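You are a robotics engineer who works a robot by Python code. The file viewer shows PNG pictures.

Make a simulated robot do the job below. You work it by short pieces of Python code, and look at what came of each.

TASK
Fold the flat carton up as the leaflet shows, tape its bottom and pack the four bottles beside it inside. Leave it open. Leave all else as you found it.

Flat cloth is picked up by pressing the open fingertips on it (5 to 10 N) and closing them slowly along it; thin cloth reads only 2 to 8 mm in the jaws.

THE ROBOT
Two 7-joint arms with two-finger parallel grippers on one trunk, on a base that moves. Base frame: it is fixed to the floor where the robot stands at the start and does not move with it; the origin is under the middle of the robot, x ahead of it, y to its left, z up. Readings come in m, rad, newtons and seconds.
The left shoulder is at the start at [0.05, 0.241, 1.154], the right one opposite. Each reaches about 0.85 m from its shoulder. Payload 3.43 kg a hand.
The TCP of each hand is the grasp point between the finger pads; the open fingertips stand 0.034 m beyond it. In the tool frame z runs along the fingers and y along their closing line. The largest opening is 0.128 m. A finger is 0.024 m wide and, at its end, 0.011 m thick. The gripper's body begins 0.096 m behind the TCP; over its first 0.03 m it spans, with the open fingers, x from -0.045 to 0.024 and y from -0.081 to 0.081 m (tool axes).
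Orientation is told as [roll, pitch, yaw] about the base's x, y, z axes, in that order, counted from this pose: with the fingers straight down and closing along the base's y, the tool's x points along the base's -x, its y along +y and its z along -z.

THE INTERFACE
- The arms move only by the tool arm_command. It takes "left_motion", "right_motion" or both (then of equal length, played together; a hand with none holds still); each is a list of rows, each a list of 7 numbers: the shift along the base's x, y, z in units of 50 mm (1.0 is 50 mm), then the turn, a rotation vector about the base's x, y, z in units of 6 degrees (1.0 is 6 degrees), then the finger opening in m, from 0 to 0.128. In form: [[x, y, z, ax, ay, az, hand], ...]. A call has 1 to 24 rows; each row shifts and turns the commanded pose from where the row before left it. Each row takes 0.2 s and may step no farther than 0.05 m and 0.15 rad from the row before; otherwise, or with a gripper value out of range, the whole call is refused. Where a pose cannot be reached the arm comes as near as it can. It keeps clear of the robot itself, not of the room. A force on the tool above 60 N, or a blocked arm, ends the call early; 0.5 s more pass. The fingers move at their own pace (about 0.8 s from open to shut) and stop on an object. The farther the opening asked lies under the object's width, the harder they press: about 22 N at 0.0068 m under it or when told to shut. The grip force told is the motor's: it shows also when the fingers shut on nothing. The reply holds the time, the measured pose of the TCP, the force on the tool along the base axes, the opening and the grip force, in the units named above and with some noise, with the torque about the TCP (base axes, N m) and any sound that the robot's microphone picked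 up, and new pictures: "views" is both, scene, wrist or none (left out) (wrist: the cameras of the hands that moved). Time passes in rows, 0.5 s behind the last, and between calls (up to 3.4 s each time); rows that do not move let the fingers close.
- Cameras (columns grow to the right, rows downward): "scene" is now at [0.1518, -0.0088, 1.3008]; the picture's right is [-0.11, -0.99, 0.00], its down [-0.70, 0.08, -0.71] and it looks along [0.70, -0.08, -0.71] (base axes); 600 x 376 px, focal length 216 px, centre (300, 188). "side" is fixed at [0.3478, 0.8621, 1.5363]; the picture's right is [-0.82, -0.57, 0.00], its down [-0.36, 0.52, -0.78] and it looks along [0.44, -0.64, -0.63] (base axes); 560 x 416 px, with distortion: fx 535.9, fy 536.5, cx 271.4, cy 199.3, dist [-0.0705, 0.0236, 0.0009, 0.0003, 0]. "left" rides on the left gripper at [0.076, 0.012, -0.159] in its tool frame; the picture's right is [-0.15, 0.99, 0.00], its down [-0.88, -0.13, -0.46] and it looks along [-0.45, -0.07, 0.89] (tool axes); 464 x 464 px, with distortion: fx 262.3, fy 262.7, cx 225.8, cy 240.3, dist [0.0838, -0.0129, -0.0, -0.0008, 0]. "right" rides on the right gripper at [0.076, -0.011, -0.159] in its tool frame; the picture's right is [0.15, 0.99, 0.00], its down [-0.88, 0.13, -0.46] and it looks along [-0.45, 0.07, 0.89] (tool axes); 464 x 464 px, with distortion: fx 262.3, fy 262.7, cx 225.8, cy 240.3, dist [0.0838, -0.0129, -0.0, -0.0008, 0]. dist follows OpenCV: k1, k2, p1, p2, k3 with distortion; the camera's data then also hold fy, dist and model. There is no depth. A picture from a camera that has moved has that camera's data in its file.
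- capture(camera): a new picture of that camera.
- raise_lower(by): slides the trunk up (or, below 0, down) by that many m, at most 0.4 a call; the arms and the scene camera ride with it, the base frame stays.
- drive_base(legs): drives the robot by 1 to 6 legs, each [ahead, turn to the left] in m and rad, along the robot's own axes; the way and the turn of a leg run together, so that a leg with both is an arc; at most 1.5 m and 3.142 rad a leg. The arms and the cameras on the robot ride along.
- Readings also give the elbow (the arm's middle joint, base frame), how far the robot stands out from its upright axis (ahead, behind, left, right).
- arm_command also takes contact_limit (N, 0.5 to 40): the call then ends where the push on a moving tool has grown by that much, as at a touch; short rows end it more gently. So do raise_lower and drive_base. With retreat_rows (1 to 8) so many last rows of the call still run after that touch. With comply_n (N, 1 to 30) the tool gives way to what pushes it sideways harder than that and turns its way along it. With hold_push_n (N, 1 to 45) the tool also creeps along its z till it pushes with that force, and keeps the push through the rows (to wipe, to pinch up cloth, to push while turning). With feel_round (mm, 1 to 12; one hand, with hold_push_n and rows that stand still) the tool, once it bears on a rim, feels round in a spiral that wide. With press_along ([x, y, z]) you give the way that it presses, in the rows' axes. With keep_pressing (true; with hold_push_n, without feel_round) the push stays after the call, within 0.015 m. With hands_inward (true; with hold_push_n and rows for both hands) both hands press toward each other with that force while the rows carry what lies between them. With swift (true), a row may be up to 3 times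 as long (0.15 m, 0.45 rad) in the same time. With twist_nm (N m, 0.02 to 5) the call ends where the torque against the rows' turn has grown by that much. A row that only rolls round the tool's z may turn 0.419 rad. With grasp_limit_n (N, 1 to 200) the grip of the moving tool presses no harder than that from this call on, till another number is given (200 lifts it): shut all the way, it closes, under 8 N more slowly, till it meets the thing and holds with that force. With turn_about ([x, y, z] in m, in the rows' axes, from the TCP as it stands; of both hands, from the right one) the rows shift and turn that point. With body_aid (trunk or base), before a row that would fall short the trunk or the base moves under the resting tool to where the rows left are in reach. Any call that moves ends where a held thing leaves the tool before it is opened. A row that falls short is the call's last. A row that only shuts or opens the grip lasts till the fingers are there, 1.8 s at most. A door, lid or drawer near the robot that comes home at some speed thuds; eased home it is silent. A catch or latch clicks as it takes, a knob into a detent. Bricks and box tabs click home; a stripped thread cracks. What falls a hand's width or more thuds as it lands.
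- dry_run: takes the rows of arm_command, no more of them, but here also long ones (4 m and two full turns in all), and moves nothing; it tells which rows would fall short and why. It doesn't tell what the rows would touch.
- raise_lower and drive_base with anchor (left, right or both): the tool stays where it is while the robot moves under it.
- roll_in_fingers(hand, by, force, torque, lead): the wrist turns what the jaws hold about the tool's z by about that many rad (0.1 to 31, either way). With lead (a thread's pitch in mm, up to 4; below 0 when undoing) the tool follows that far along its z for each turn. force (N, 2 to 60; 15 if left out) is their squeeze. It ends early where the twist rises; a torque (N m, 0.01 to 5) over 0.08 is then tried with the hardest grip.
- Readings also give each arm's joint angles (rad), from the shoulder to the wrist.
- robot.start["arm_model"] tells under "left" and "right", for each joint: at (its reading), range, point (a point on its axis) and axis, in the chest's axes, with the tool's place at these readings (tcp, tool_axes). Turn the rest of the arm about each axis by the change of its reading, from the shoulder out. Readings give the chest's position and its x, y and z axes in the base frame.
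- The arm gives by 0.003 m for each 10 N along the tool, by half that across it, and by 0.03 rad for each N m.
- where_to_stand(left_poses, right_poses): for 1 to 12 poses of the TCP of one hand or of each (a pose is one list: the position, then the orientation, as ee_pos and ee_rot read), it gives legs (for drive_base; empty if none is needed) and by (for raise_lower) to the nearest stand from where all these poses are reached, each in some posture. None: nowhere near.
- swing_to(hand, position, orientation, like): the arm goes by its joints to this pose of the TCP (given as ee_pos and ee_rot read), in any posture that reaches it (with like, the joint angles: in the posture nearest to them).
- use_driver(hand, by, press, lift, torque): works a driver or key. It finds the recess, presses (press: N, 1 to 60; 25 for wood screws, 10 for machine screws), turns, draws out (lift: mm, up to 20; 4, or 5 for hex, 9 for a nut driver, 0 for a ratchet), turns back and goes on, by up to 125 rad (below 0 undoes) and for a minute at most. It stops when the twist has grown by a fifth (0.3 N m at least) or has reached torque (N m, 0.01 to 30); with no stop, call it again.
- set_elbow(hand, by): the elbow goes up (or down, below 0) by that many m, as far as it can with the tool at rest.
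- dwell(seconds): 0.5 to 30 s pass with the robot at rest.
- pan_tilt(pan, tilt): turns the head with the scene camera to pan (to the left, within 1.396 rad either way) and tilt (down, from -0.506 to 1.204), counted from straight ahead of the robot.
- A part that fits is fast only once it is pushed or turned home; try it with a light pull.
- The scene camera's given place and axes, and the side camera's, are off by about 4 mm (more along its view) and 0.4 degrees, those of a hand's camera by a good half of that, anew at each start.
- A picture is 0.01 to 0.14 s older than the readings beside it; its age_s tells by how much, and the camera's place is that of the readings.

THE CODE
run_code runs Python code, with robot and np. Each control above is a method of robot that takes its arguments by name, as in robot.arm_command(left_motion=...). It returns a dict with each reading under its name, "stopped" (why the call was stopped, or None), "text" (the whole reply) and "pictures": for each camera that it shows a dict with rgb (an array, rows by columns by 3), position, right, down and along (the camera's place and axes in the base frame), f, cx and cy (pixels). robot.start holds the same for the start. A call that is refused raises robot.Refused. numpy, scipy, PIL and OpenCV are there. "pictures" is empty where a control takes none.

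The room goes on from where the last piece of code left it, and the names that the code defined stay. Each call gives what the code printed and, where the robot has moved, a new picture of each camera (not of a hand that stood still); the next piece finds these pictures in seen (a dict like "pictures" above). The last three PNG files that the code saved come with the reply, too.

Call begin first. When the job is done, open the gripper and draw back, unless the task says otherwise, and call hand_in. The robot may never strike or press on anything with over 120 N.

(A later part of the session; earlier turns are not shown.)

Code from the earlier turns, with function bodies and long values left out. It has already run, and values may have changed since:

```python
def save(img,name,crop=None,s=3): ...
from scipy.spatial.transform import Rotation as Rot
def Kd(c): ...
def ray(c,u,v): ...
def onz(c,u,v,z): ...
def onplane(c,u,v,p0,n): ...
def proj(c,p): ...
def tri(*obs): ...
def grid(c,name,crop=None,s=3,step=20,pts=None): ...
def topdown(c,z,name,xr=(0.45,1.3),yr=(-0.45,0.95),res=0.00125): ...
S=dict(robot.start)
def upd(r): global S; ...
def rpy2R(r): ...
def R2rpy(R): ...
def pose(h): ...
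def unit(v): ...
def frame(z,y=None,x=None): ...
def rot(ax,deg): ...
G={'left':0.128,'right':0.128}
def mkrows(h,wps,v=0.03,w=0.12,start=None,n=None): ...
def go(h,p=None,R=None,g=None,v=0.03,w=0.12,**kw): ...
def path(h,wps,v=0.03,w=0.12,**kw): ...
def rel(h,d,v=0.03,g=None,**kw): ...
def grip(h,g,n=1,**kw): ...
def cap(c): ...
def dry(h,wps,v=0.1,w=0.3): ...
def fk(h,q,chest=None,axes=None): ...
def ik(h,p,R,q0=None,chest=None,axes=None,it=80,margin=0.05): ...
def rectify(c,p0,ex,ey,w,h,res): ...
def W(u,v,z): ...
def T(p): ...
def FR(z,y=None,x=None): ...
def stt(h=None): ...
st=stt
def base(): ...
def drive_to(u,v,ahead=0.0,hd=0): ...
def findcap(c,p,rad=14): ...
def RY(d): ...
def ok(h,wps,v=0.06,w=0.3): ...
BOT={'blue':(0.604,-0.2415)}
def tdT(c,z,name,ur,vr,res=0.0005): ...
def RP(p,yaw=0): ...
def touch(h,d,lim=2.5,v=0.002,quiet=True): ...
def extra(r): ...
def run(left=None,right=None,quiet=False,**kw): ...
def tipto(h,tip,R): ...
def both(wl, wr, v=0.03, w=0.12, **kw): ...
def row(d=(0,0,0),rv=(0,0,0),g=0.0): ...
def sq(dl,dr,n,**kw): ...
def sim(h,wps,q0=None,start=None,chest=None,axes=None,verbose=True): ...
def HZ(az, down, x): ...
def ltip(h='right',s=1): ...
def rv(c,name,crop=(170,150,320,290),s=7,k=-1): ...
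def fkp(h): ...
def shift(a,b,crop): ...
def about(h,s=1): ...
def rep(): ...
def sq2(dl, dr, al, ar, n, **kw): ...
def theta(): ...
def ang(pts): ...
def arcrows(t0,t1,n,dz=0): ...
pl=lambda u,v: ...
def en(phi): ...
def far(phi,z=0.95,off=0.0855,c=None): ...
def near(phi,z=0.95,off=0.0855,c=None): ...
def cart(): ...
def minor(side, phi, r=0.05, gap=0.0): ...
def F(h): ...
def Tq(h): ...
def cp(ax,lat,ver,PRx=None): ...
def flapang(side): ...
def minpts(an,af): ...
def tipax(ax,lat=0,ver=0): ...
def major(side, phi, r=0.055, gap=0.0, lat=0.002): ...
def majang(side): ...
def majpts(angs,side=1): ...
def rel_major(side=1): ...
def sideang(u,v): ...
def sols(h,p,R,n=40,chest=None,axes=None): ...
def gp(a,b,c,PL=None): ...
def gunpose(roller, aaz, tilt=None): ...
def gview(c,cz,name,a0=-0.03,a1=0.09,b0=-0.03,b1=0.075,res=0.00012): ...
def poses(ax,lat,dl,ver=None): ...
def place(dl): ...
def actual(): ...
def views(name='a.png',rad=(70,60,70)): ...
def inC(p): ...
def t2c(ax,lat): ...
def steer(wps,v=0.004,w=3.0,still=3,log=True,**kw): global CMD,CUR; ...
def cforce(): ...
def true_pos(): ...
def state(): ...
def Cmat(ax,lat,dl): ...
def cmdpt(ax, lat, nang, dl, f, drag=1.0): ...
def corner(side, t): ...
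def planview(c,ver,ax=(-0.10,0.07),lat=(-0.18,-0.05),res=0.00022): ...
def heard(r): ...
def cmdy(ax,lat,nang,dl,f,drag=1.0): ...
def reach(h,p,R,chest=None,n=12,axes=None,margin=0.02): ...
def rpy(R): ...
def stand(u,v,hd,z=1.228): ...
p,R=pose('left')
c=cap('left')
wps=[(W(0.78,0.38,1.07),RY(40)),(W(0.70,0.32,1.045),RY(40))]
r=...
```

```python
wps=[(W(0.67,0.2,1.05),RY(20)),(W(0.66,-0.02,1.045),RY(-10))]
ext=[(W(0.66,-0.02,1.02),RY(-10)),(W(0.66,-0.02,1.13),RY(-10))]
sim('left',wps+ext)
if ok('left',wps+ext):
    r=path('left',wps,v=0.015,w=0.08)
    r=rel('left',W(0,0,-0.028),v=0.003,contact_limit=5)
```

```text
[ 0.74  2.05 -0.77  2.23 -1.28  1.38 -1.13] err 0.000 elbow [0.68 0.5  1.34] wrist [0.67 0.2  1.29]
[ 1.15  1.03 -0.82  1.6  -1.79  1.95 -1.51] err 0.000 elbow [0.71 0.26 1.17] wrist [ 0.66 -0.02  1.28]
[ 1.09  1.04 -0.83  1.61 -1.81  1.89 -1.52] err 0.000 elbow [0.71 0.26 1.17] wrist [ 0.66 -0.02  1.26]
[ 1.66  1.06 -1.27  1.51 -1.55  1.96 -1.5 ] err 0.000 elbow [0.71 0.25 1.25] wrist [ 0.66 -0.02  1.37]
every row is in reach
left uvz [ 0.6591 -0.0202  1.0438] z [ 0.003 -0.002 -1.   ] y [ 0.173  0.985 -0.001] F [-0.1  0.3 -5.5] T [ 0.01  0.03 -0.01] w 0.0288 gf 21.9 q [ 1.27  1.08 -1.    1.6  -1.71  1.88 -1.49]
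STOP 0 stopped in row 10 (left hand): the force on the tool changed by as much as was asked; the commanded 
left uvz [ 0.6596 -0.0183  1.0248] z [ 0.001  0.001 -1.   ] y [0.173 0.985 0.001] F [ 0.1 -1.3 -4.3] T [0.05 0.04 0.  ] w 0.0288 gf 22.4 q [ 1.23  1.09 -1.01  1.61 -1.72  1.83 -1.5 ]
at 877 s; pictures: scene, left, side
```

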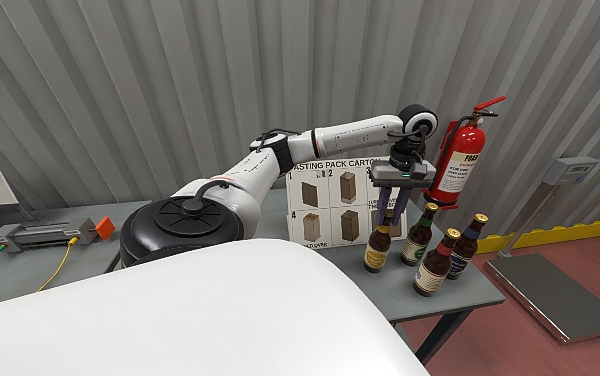

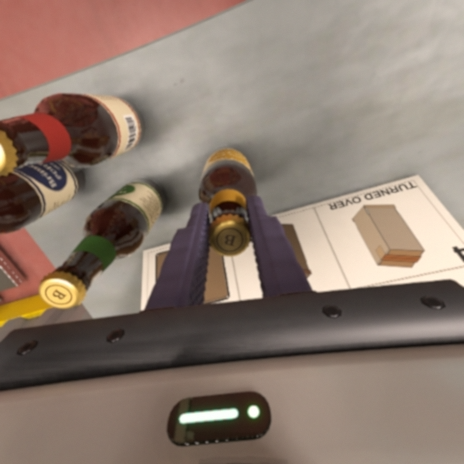

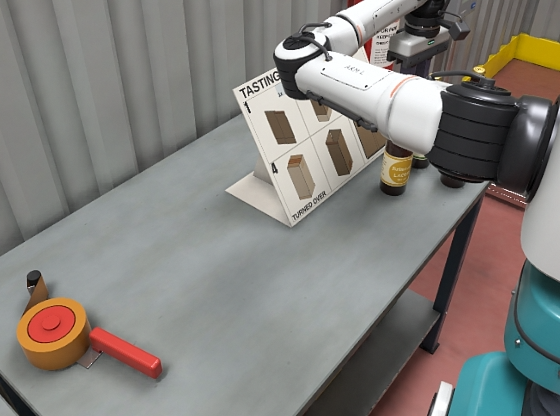

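```python
r=run(left=[row((0,0,-0.001),g=0.0),row(g=0.033),row(g=0.04),row(g=0.055),row(g=0.055)])
BOT['yellow']=pose('left')[0].copy(); print(BOT)
r=rel('left',W(0,0,0.10),v=0.012)
wps=[(W(0.60,0.02,1.17),RY(-10))]
if ok('left',wps): r=path('left',wps,v=0.02)
print(T(S['left_elbow']))
```

```text
left uvz [ 0.6577 -0.0199  1.0247] z [ 0.001  0.001 -1.   ] y [0.173 0.985 0.001] F [-0.2 -0.2 -1. ] T [ 0.03  0.01 -0.02] w 0.0548 gf 0.1 q [ 1.23  1.08 -1.01  1.61 -1.72  1.83 -1.49]
{'blue': (0.604, -0.2415), 'green': (0.668, -0.15), 'red': (np.float64(0.5694571841533679), np.float64(-0.13245680585050068)), 'yellow': array([ 0.654 , -0.0726,  1.0247])}
left uvz [ 0.6578 -0.02    1.1249] z [ 0.001  0.001 -1.   ] y [0.173 0.985 0.001] F [-0.4 -0.4 -0.6] T [-0.01 -0.    0.01] w 0.0548 gf 0.0 q [ 1.64  1.06 -1.22  1.52 -1.56  1.98 -1.49]
every row is in reach
left uvz [0.5994 0.0203 1.1705] z [ 0.003 -0.002 -1.   ] y [ 0.173  0.985 -0.001] F [ 0.6 -0.2  0.5] T [ 0.04  0.03 -0.04] w 0.0548 gf 0.0 q [ 2.02  1.09 -1.55  1.72 -1.3   1.95 -1.27]
[0.7075 0.2776 1.2905]
at 883 s; pictures: scene, left, side
```

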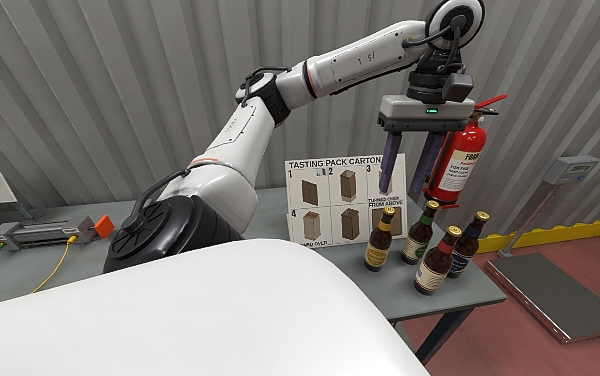

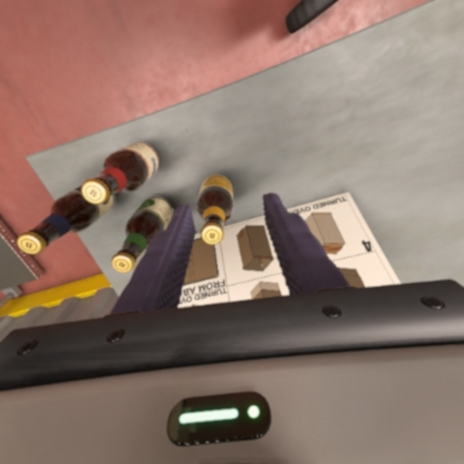

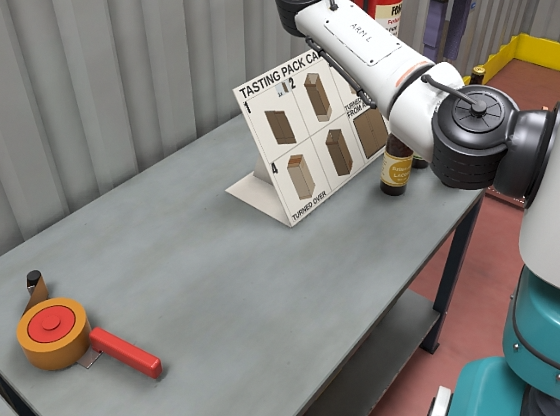

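```python
BOT['yellow']=(0.658,-0.020)
ch,ax=stand(0.24,0.33,0,1.23)
qn=np.array([2.5,0.8,-1.9,1.6,-0.9,1.8,-0.5])
def zmax(du,dv,R):
    q=qn.copy(); best=0
    for z in np.arange(1.25,1.45,0.01):
        q,e=ik('right',W(0.29+du,0.089+dv,z),R,q,ch,ax,it=40,margin=0.02)
        if e>1e-3: break
        best=z; qb=q
    return round(best,2)
for du in (0.26,0.30,0.34,0.38,0.42):
    print(du,[(dv,zmax(du,dv,RY(-90))) for dv in (-0.15,-0.07,0.0,0.07,0.15,0.22)])
```

```text
0.26 [(-0.15, 0), (-0.07, np.float64(1.32)), (0.0, np.float64(1.37)), (0.07, np.float64(1.41)), (0.15, np.float64(1.43)), (0.22, np.float64(1.43))]
0.3 [(-0.15, np.float64(1.3)), (-0.07, np.float64(1.36)), (0.0, np.float64(1.4)), (0.07, np.float64(1.42)), (0.15, np.float64(1.43)), (0.22, np.float64(1.42))]
0.34 [(-0.15, np.float64(1.36)), (-0.07, np.float64(1.39)), (0.0, np.float64(1.41)), (0.07, np.float64(1.42)), (0.15, np.float64(1.42)), (0.22, np.float64(1.41))]
0.38 [(-0.15, np.float64(1.36)), (-0.07, np.float64(1.39)), (0.0, np.float64(1.4)), (0.07, np.float64(1.41)), (0.15, np.float64(1.4)), (0.22, np.float64(1.39))]
0.42 [(-0.15, np.float64(1.36)), (-0.07, np.float64(1.38)), (0.0, np.float64(1.39)), (0.07, np.float64(1.39)), (0.15, np.float64(1.38)), (0.22, np.float64(1.36))]
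at 883 s; pictures: none, as the robot has not moved
```

```python
r=upd(robot.pan_tilt(pan=-0.3,tilt=0.65))
r=drive_to(0.235,0.31,0,0)
st('left'); st('right'); print(S['chest position'])
```

```text
None (array([0.2396, 0.3062]), np.float64(0.07363341846649657)) [0.492, 0.28, 0.569, 0.513]
left uvz [0.6578 0.6547 1.1704] z [-0.001  0.001 -1.   ] y [-0.928  0.372  0.001] F [ 0.9 -0.4  0.2] T [-0.01 -0.01  0.  ] w 0.0548 gf 0.1 q [ 2.01  1.09 -1.54  1.72 -1.3   1.95 -1.27]
right uvz [0.5964 0.0758 1.289 ] z [ 0.002  0.002 -1.   ] y [ 0.996 -0.084  0.002] F [-0.6  0.4 -1.2] T [0.04 0.04 0.01] w 0.0029 gf 22.0 q [ 2.36  0.8  -1.59  1.69 -0.92  2.02 -0.45]
[0.2596, 0.2858, 1.223]
at 890 s; pictures: scene, right, left, side
```

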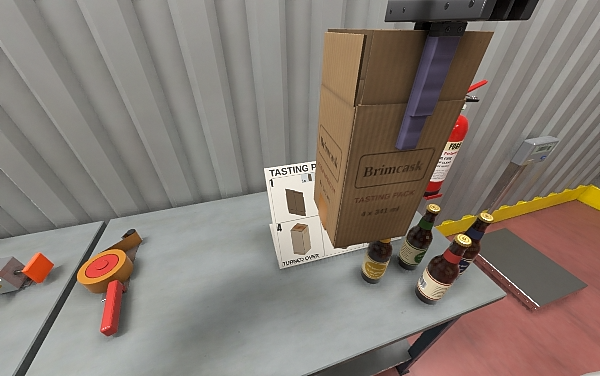

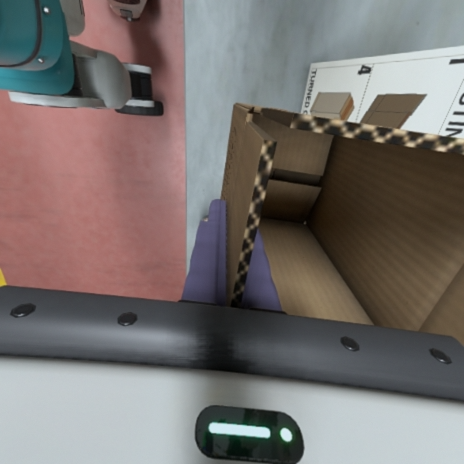

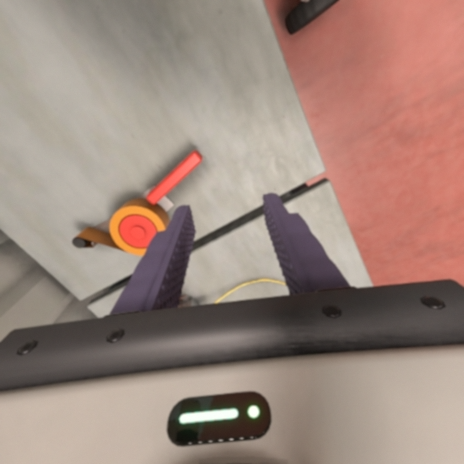

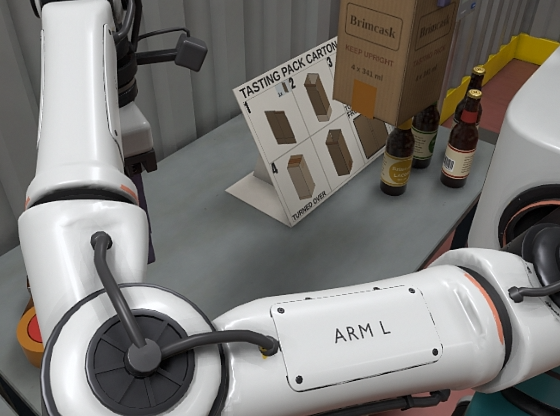

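```python
wps=[(W(0.552,0.18,1.27),RY(-90)),(W(0.5485,0.18,1.05),RY(-90))]
if ok('right',wps+[(W(0.5485,0.18,1.02),RY(-90))]):
    r=path('right',wps,v=0.018,w=0.08)
    cs=cap('side'); save(cs,'a.png',(280,60,480,320),4)
```

```text
every row is in reach
right uvz [0.5504 0.1793 1.0527] z [-0.003 -0.    -1.   ] y [ 1.     0.002 -0.003] F [-0.2  0.4 -0.9] T [-0.03  0.09  0.01] w 0.0029 gf 22.5 q [ 2.15  0.66 -1.91  2.26 -1.19  1.32 -0.09]
at 894 s; pictures: scene, right, side, a.png
```

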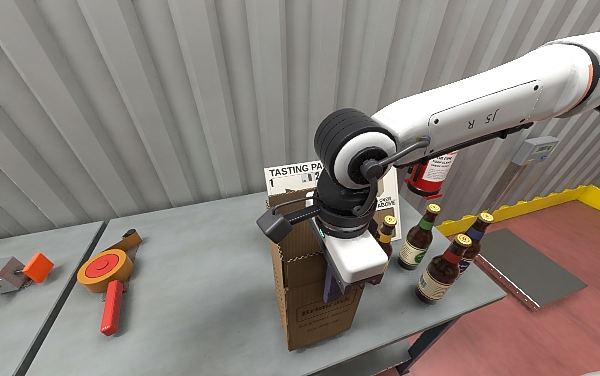

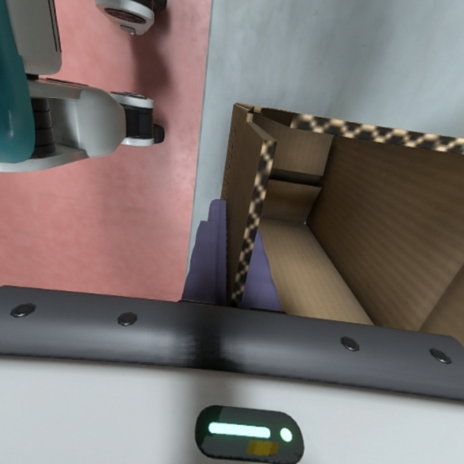

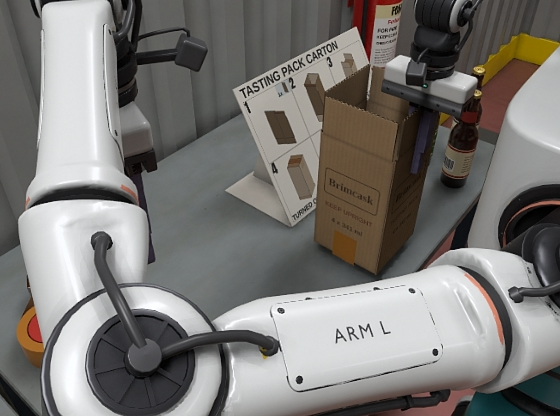

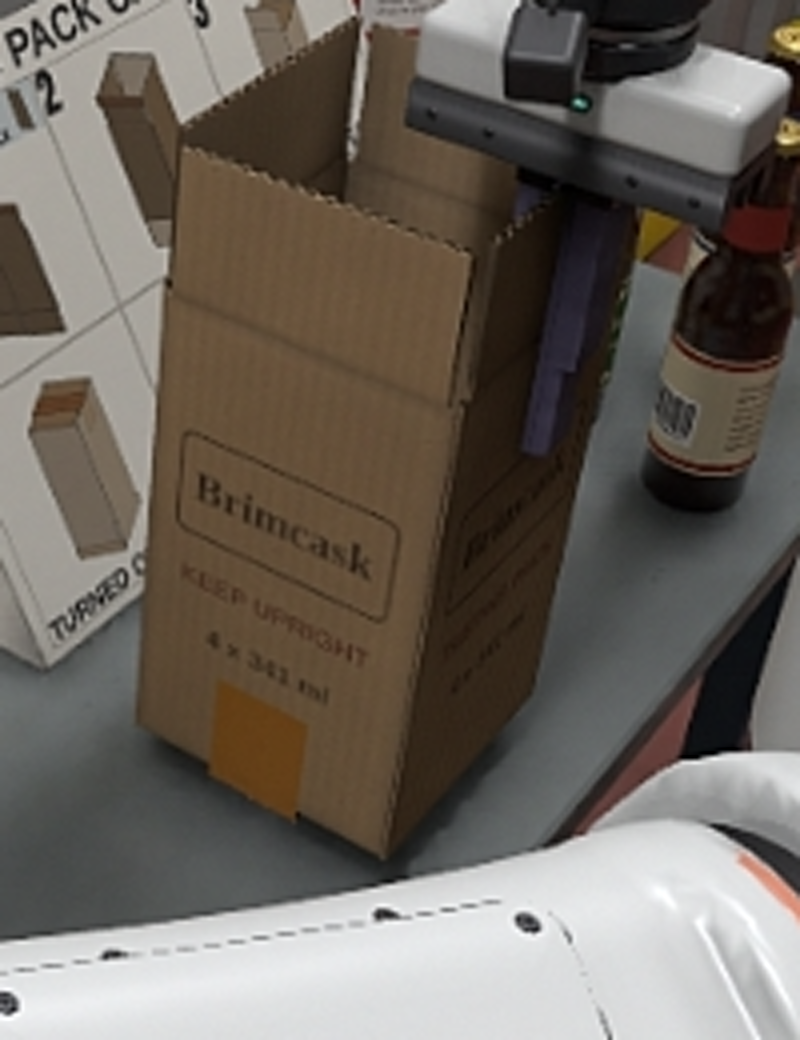

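```python
r=rel('right',W(0,0,-0.035),v=0.002,contact_limit=3)
r=upd(robot.dwell(seconds=0.6)); st('right')
cs=cap('side'); save(cs,'a.png',(280,60,480,320),4)
```

```text
STOP 0 stopped in row 14 (right hand): the force on the tool changed by as much as was asked; the commanded
right uvz [0.5494 0.1804 1.0281] z [-0.005 -0.    -1.   ] y [ 1.     0.004 -0.005] F [-0.1  0.7 -1.4] T [-0.01  0.08  0.01] w 0.0029 gf 22.0 q [ 2.1   0.65 -1.94  2.28 -1.27  1.28 -0.06]
right uvz [0.5495 0.1805 1.0281] z [-0.003 -0.    -1.   ] y [ 1.     0.002 -0.003] F [ 0.1 -0.3 -1.7] T [-0.04  0.07 -0.01] w 0.0029 gf 22.1 q [ 2.1   0.65 -1.94  2.28 -1.27  1.28 -0.06]
at 898 s; pictures: scene, right, side, a.png
```

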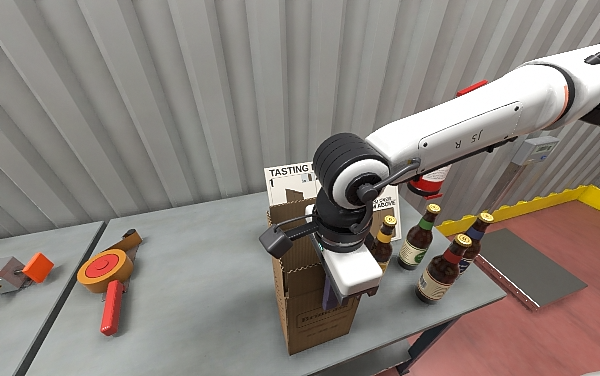

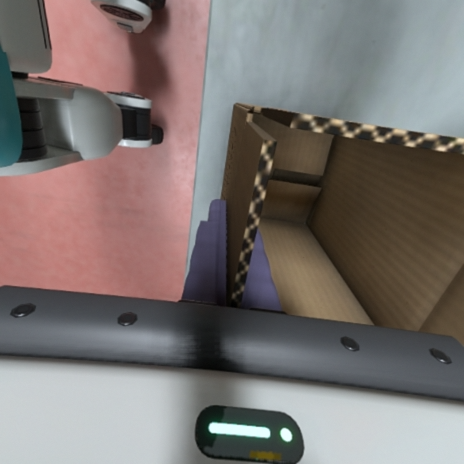

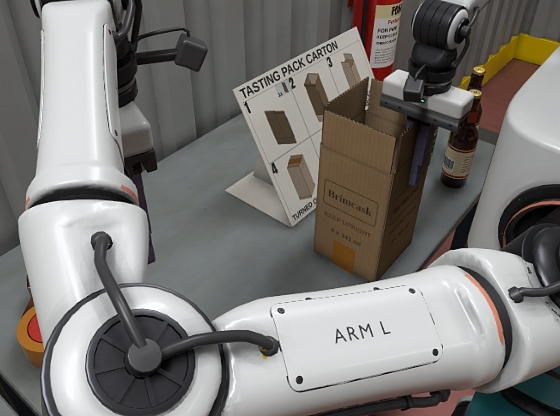

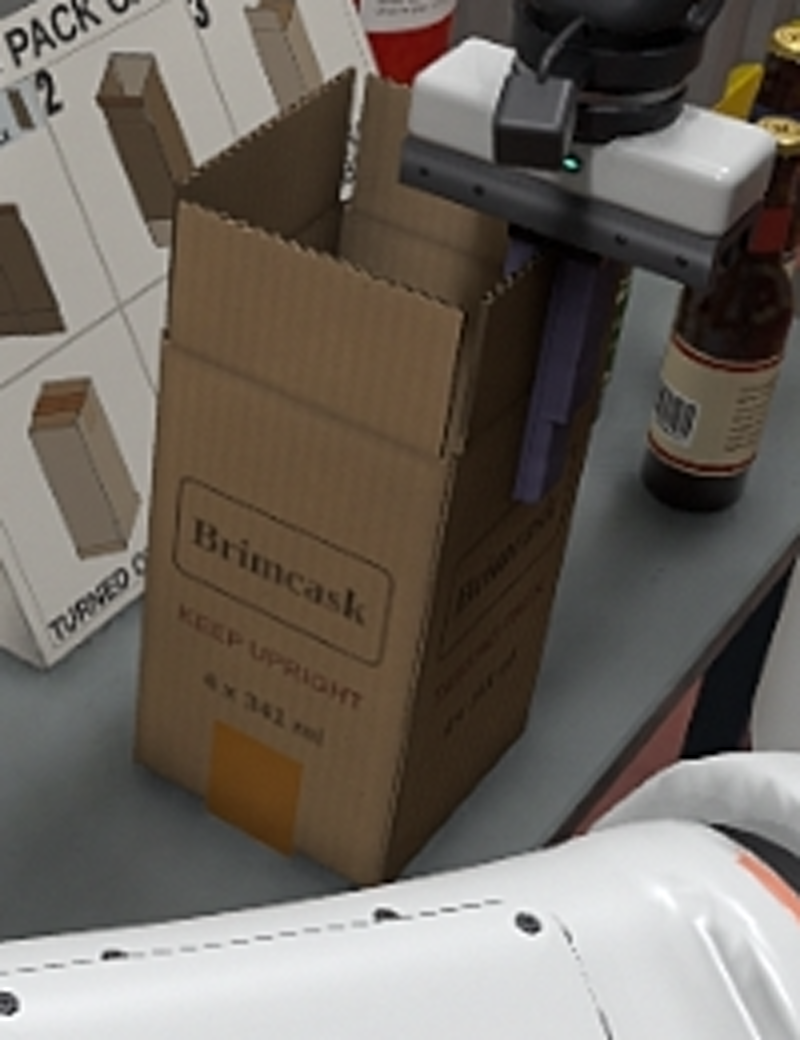

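```python
r=run(right=[row((0,0,-0.001),g=0.0),row(g=0.008),row(g=0.014),row(g=0.022),row(g=0.03),row(g=0.03)])
r=rel('right',W(0,0,0.03),v=0.006,quiet=True)
r=rel('right',W(0,0,0.14),v=0.015)
cs=cap('side'); save(cs,'a.png',(280,40,480,300),4)
```

```text
right uvz [0.5488 0.1807 1.0261] z [-0.003 -0.    -1.   ] y [ 1.     0.004 -0.003] F [-0.5 -0.3  0.7] T [-0.    0.01  0.02] w 0.0294 gf 0.0 q [ 2.09  0.65 -1.95  2.28 -1.28  1.28 -0.06]
right uvz [0.5505 0.1797 1.1988] z [-0.003 -0.    -1.   ] y [ 1.     0.004 -0.003] F [ 0.6  0.  -0.3] T [ 0.01 -0.01 -0.01] w 0.0294 gf 0.0 q [ 2.36  0.66 -1.7   2.02 -0.85  1.64 -0.23]
at 904 s; pictures: scene, right, side, a.png
```

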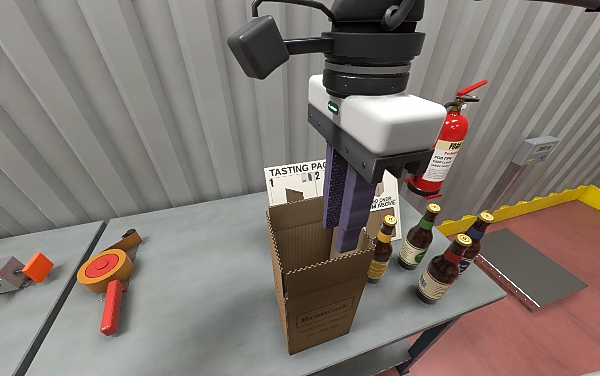

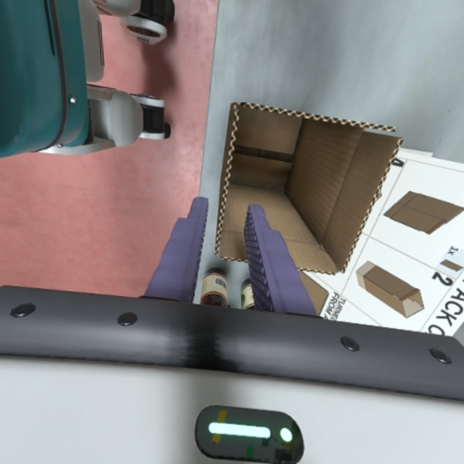

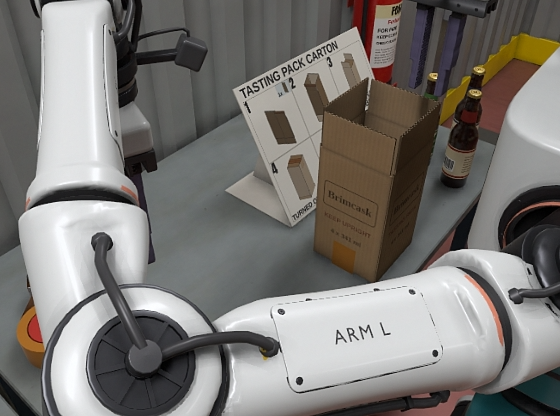

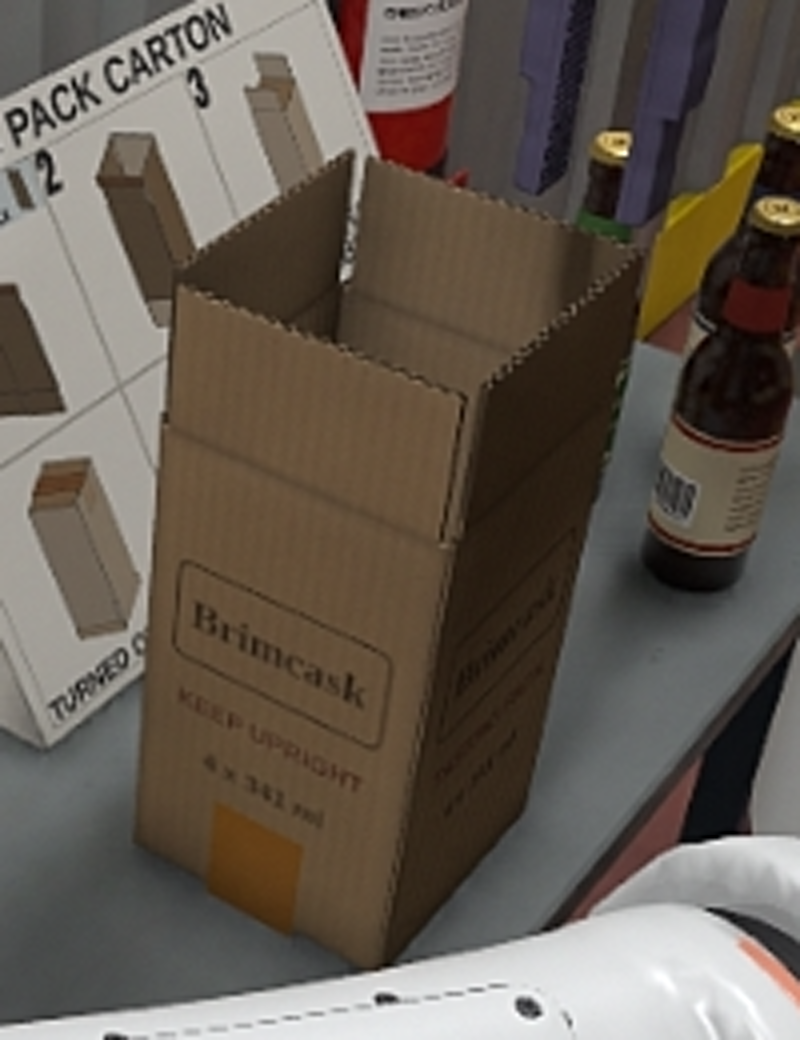

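```python
C0=W(0.618,0.18,0)
r=go('right',C0+[0,0,1.22],RY(-90),0.10,v=0.02); k90=cap('right')
wps=[(C0+[0,0,1.22],RY(0))]
if ok('right',wps): r=path('right',wps,w=0.13); k0=cap('right')
r=path('right',[(C0+[0,0,1.22],RY(-90)),(C0+[0,0,1.22],RY(-180))],w=0.13); k180=cap('right')
tdT(k0,1.118,'a.png',(0.51,0.73),(0.07,0.29),res=0.00025)
tdT(k180,1.118,'b.png',(0.51,0.73),(0.07,0.29),res=0.00025)
tdT(k90,1.118,'c.png',(0.51,0.73),(0.07,0.29),res=0.00025)
for yaw in (-180,-90):
    ok('right',[(W(0.59,0.03,1.20),RY(yaw)),(W(0.59,0.03,1.365),RY(yaw)),(W(0.586,0.146,1.365),RY(yaw)),(W(0.65,0.214,1.365),RY(yaw))])
```

```text
right uvz [0.6164 0.1793 1.2197] z [ 0.002 -0.002 -1.   ] y [ 1.    -0.003  0.002] F [-0.1  1.  -0.4] T [ 0.06 -0.02  0.03] w 0.1004 gf 0.1 q [ 2.29  0.58 -1.72  1.77 -0.94  1.71 -0.38]
every row is in reach
right uvz [0.6166 0.1814 1.2195] z [ 0.001  0.001 -1.   ] y [-0.003  1.     0.001] F [-0.4 -1.3 -0.2] T [-0.02  0.02  0.05] w 0.1004 gf 0.0 q [ 2.14  0.58 -1.53  1.76 -1.02  1.81 -1.89]
right uvz [0.6193 0.1786 1.2191] z [ 0.003 -0.    -1.   ] y [-0.004 -1.     0.   ] F [-0.1  1.1  0.5] T [-0.    0.03  0.02] w 0.1004 gf 0.1 q [ 2.6   0.48 -2.12  1.77 -0.71  1.49  0.99]
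every row is in reach
every row is in reach
at 914 s; pictures: scene, right, side, a.png, b.png, c.png
```

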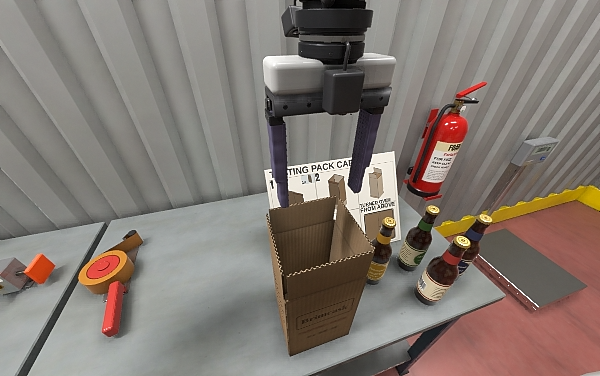

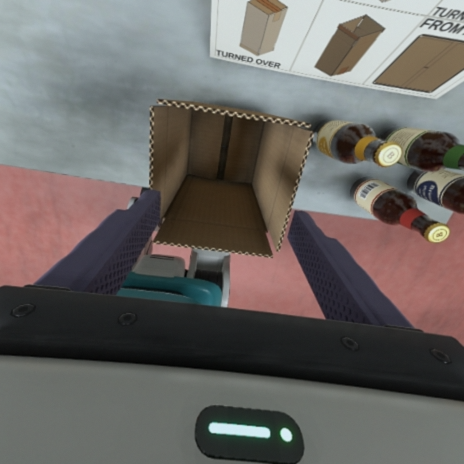

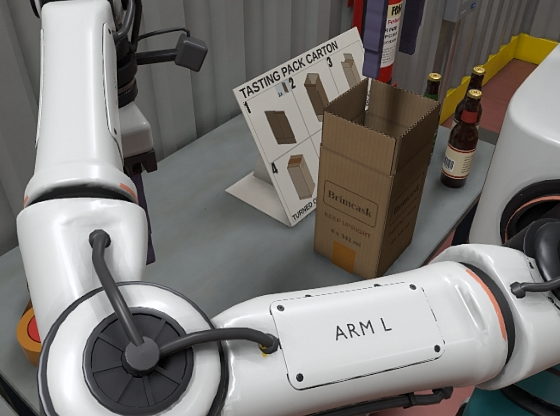

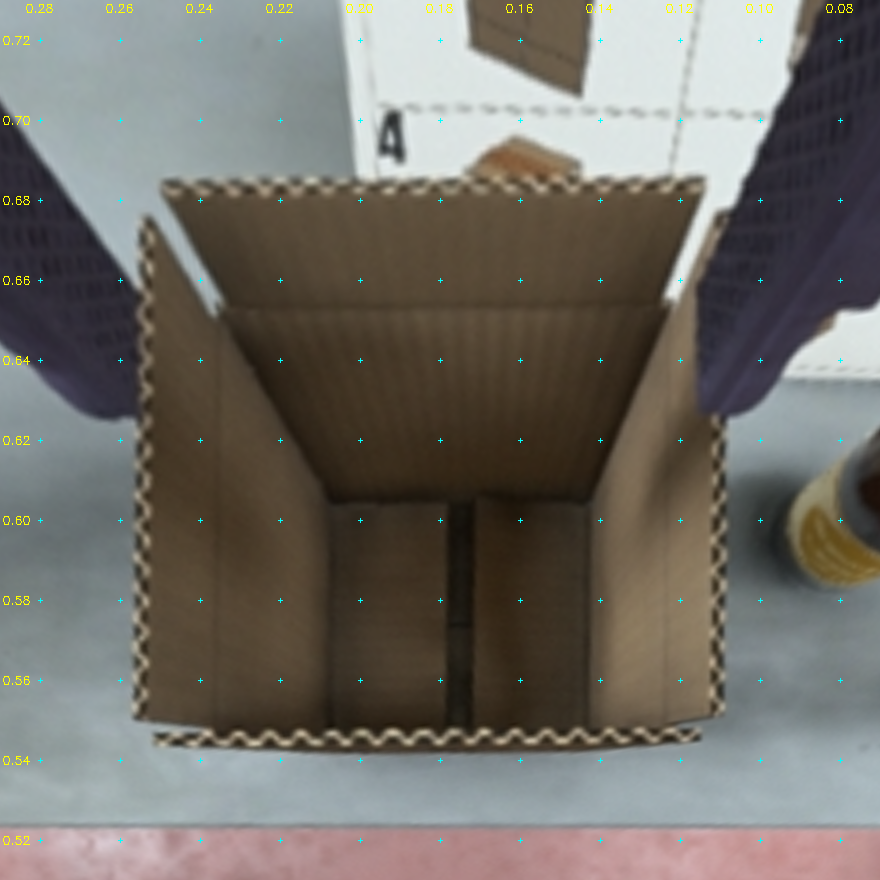

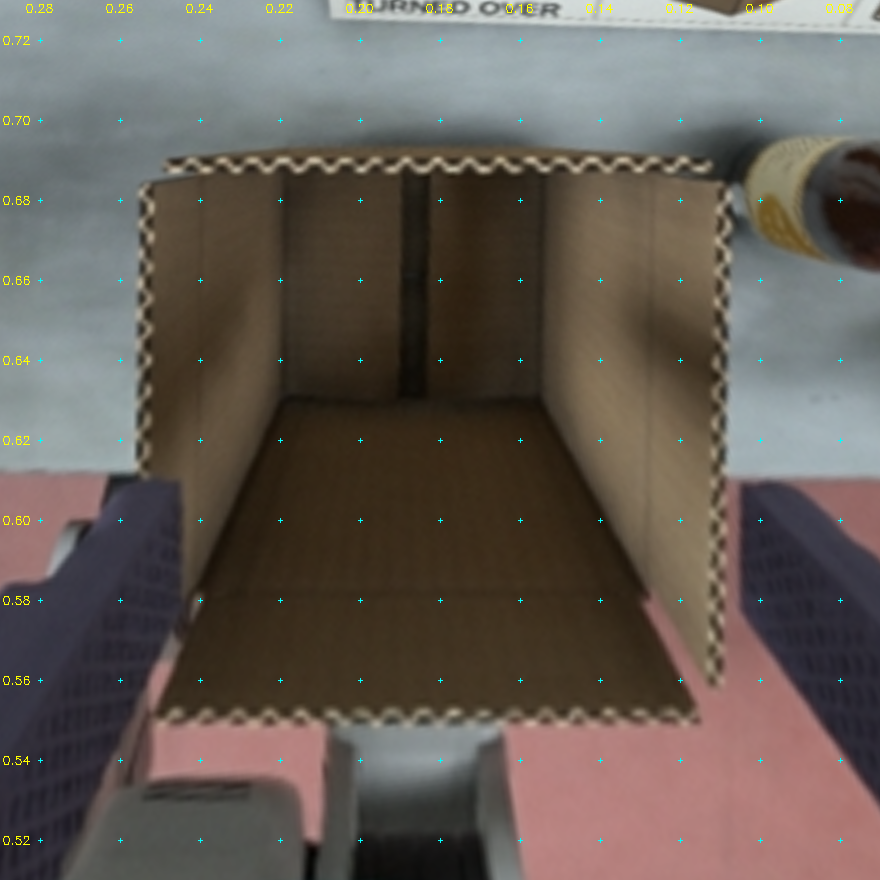

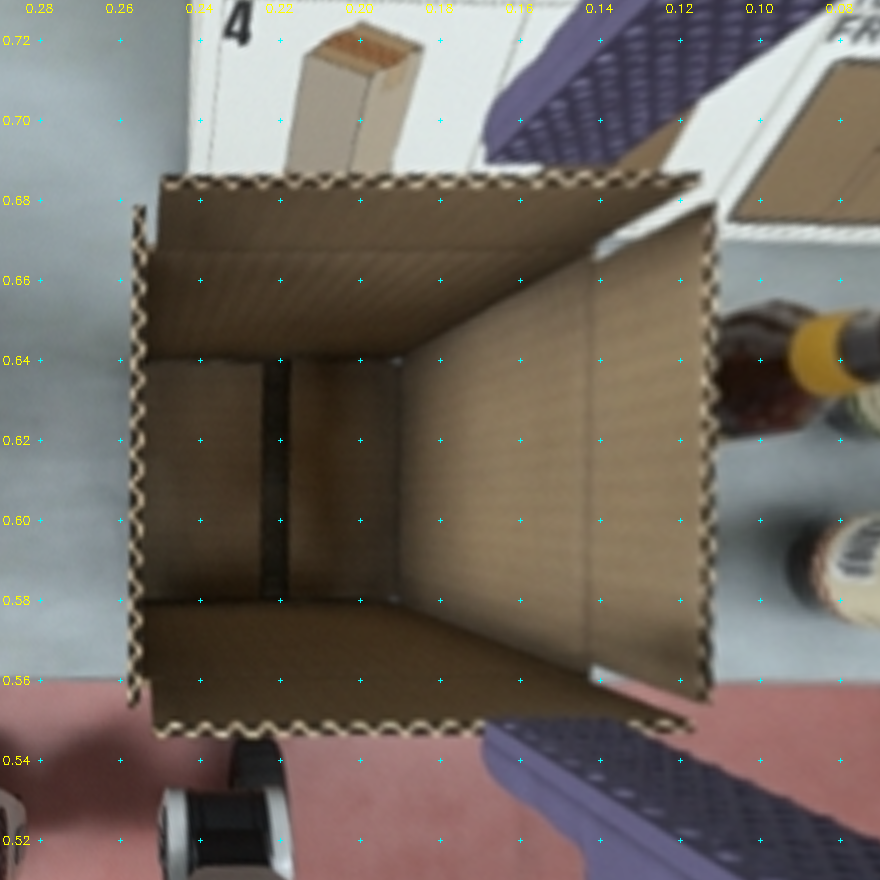

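```python
CC=np.array([0.617,0.182])
def hover(name,yaw,via=None):
    u,v=BOT[name]
    wps=(via or [])+[(W(u,v,1.20),RY(yaw),0.06),(W(u,v,1.10),RY(yaw),0.06)]
    if not ok('right',wps): return None
    r=path('right',wps,v=0.02,w=0.12,quiet=True)
    return look(name)
def look(name):
    u,v=BOT[name]
    c=cap('right'); q=findcap(c,W(u,v,1.025),20)
    d=onz(c,*q,1.025)-onz(c,225.5,199,1.025)
    print('cap px',np.round(q,1),'shift',np.round(T(d),4),'cap at',np.round(T(onz(c,*q,1.025)),4)); st('right')
    grid(c,'a.png',(170,140,290,250),6,10)
    return d
d=hover('yellow',-180)
```

```text
every row is in reach
cap px [227.9 185.6] shift [ 0.0127 -0.0003  0.    ] cap at [ 0.6714 -0.0171  1.025 ]
right uvz [ 0.6584 -0.0167  1.1007] z [-0.001 -0.001 -1.   ] y [ 0.005 -1.     0.001] F [-0.   0.6  0.2] T [ 0.02 -0.05 -0.04] w 0.0603 gf 0.1 q [ 2.34  1.05 -2.18  1.86 -1.21  1.55  0.69]
at 918 s; pictures: scene, right, side, a.png
```

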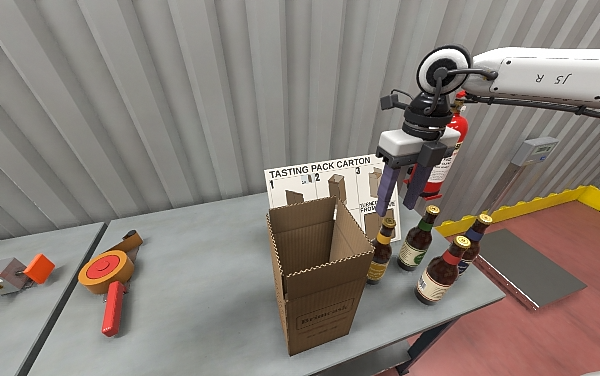

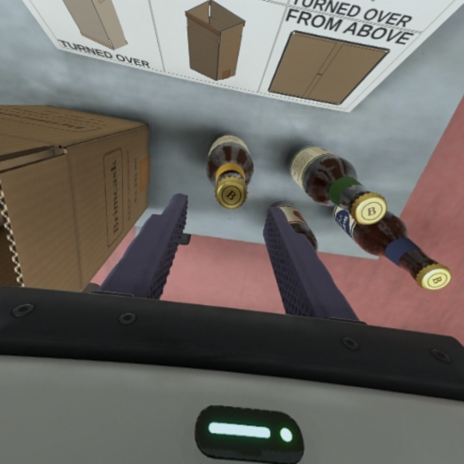

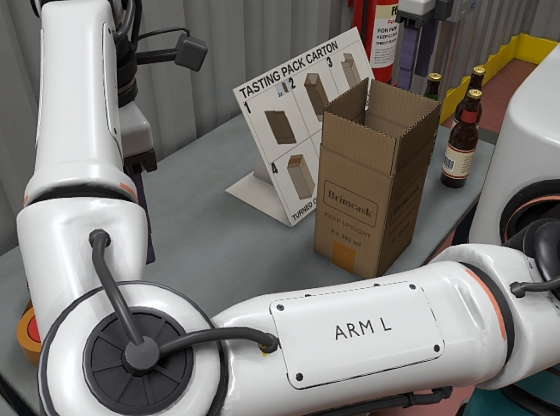

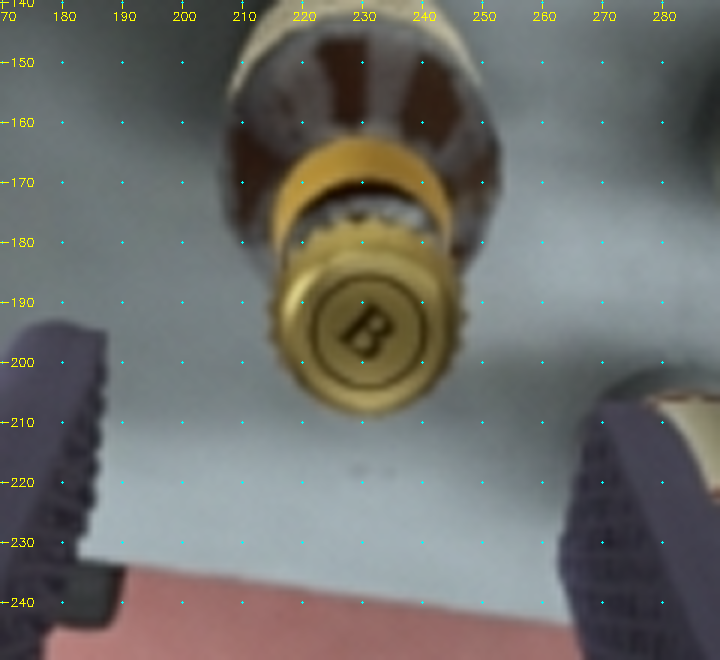

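```python
def descend(px,z=1.033):
    c=seen['right'] if 'right' in seen else cap('right')
    c=cap('right')
    d=onz(c,*px,1.025)-onz(c,225.5,199,1.025); print('shift',np.round(T(d),4))
    r=rel('right',d,v=0.004,quiet=True)
    p=pose('right')[0]
    r=rel('right',[0,0,z-p[2]],v=0.005,contact_limit=5)
    c=cap('right'); grid(c,'a.png',(160,130,300,290),5,10,[pose('right')[0]+[0,0,1.025-z]])
descend((231,194.7))
```

```text
shift [ 0.0048 -0.0044  0.    ]
right uvz [ 0.6637 -0.0228  1.0345] z [ 0.001 -0.001 -1.   ] y [ 0.005 -1.     0.001] F [0.  1.2 0.3] T [ 0.01 -0.03 -0.02] w 0.0603 gf 0.0 q [ 2.18  1.09 -2.18  1.89 -1.34  1.43  0.7 ]
at 922 s; pictures: scene, right, side, a.png
```

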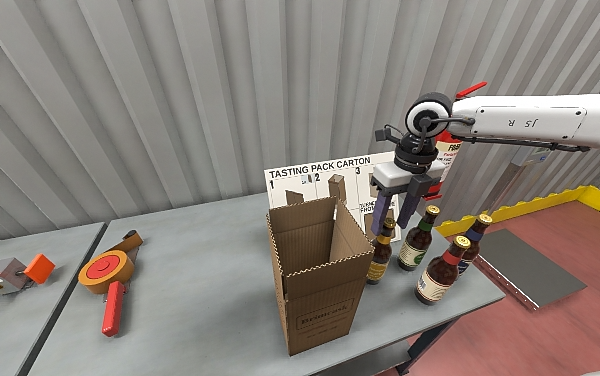

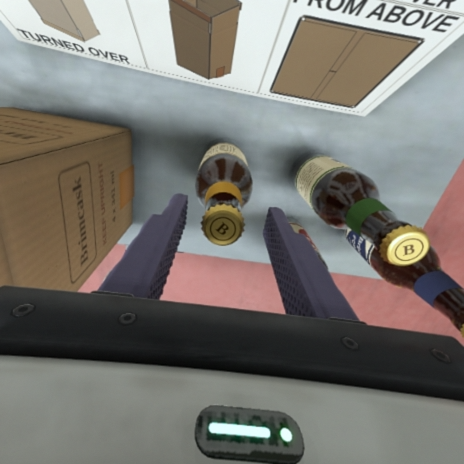

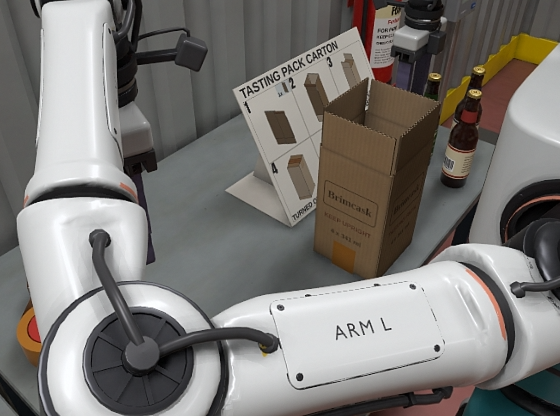

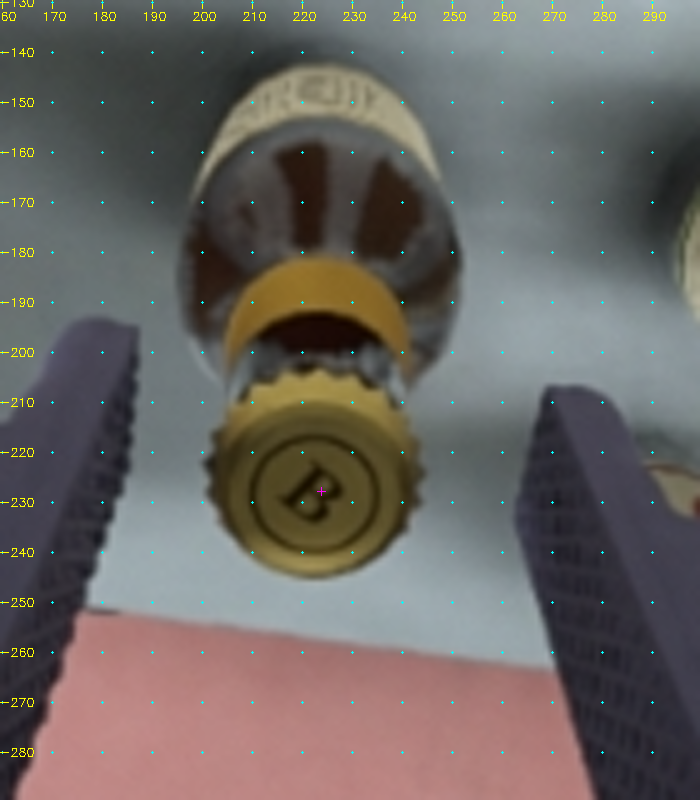

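```python
def take():
    global ZP
    r=run(right=[row(g=g) for g in (0.05,0.042,0.035,0.028,0.0,0.0,0.0)]); ZP=pose('right')[0][2]
    r=rel('right',W(0,0,0.02),v=0.005)
take()
wps=[(W(0.65,0.0,1.20),RY(-180)),(W(0.60,0.04,1.37),RY(-180))]
if ok('right',wps+[(W(0.5845,0.216,1.37),RY(-180)),(W(0.5845,0.216,1.035),RY(-180))]):
    r=path('right',wps,v=0.015)
    print(T(S['right_elbow']),S['chest position'])
    c=cap('right'); grid(c,'a.png',(160,130,300,290),5,10,[pose('right')[0]+[0,0,1.025-ZP]])
```

```text
right uvz [ 0.6633 -0.0231  1.0343] z [ 0.001 -0.003 -1.   ] y [ 0.005 -1.     0.003] F [-0.4  0.9  0.4] T [-0.03 -0.01 -0.02] w 0.0298 gf 21.5 q [ 2.17  1.09 -2.18  1.89 -1.34  1.43  0.7 ]
right uvz [ 0.6647 -0.0253  1.0533] z [-0.001 -0.001 -1.   ] y [ 0.005 -1.     0.001] F [-0.   0.1 -4.4] T [ 0.01 -0.01  0.01] w 0.0298 gf 21.8 q [ 2.2   1.09 -2.15  1.88 -1.31  1.48  0.69]
every row is in reach
right uvz [0.5983 0.0407 1.3715] z [ 0.004 -0.002 -1.   ] y [-0.006 -1.     0.002] F [-0.7 -0.3 -5.1] T [0.03 0.   0.  ] w 0.0298 gf 21.6 q [ 2.8   0.66 -2.13  1.4  -0.72  2.02  0.67]
[ 0.3843 -0.1118  1.4653] [0.2598, 0.2867, 1.2277]
at 930 s; pictures: scene, right, side, a.png
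```

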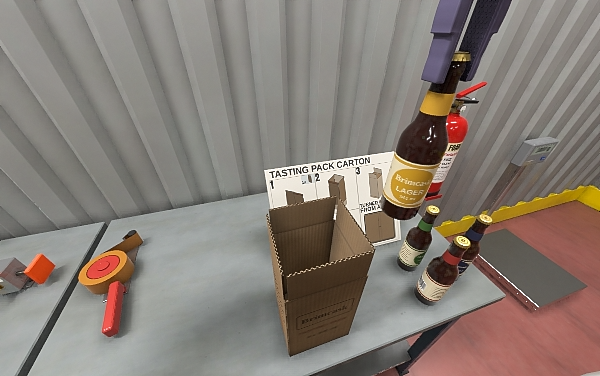

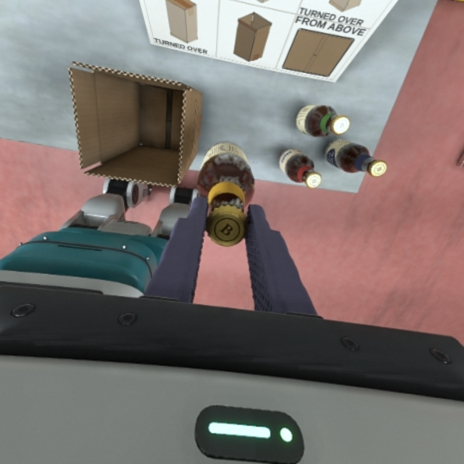

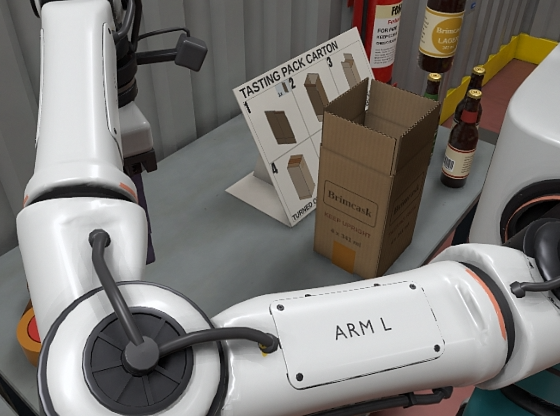

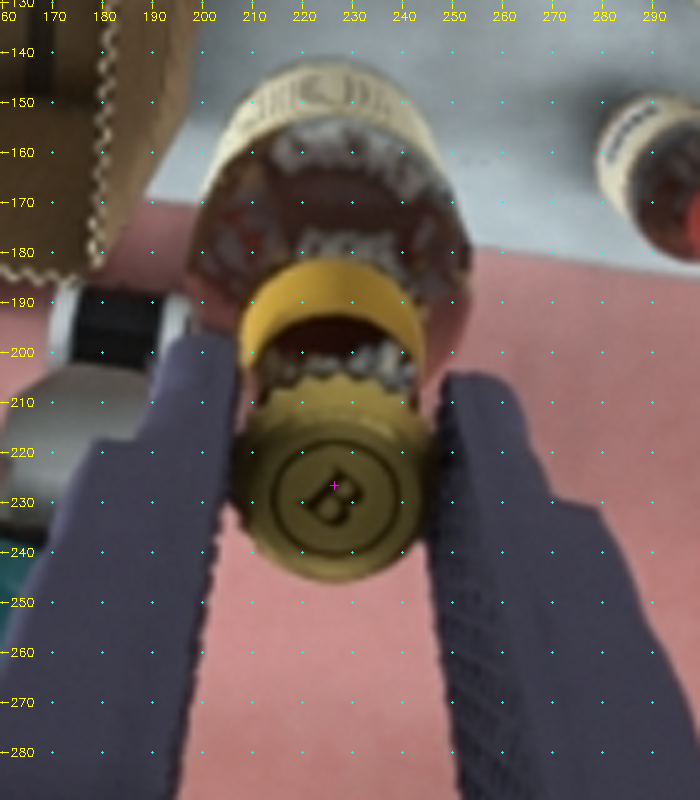

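```python
def avgp(h='right',n=5):
    ps=[];Rs=[]
    for i in range(n):
        upd(robot.dwell(seconds=0.5)); p,R=pose(h); ps.append(p); Rs.append(R)
    return np.mean(ps,0),Rot.from_matrix(np.array(Rs)).mean().as_matrix()
def fine(u,v,z,R,h='right'):
    p,R0=avgp(h); d=W(u,v,z)-p; rv=np.degrees(Rot.from_matrix(R@R0.T).as_rotvec())
    print('fine',np.round(T(d),4),np.round(T(rv),2))
    k=max(1,int(np.ceil(np.linalg.norm(d)/0.004)))
    return run(**{h:[[float(x) for x in list(d/k/0.05)+list(rv/k/6)+[G[h]]]]*k},quiet=True)
def ring(u,v,z,r=0.0305,n=24): return [W(u+r*np.cos(a),v+r*np.sin(a),z) for a in np.linspace(0,2*np.pi,n,endpoint=False)]
SL={'C':(0.5850,0.2155),'D':(0.5850,0.1485),'A':(0.6495,0.2155),'B':(0.6495,0.1485)}
u,v=SL['C']
r=go('right',W(u,v,1.37),RY(-180),v=0.012)
fine(u,v,1.362,RY(-180))
c=cap('right'); grid(c,'a.png',(160,90,340,250),5,10,ring(u,v,1.13))
c=cap('scene'); grid(c,'b.png',(250,150,400,310),5,10,ring(u,v,1.13))
c=cap('side'); grid(c,'c.png',(300,30,460,170),5,10,ring(u,v,1.13))
```

```text
right uvz [0.5855 0.2157 1.368 ] z [ 0.002 -0.    -1.   ] y [-0.004 -1.    -0.   ] F [ 0.4  0.1 -5.5] T [0.02 0.01 0.01] w 0.0298 gf 21.1 q [ 2.75  0.29 -2.02  1.33 -0.5   1.85  0.94]
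fine [-0.0005  0.     -0.0059] [0.   0.11 0.25]
at 937 s; pictures: scene, right, side, a.png, b.png, c.png
```

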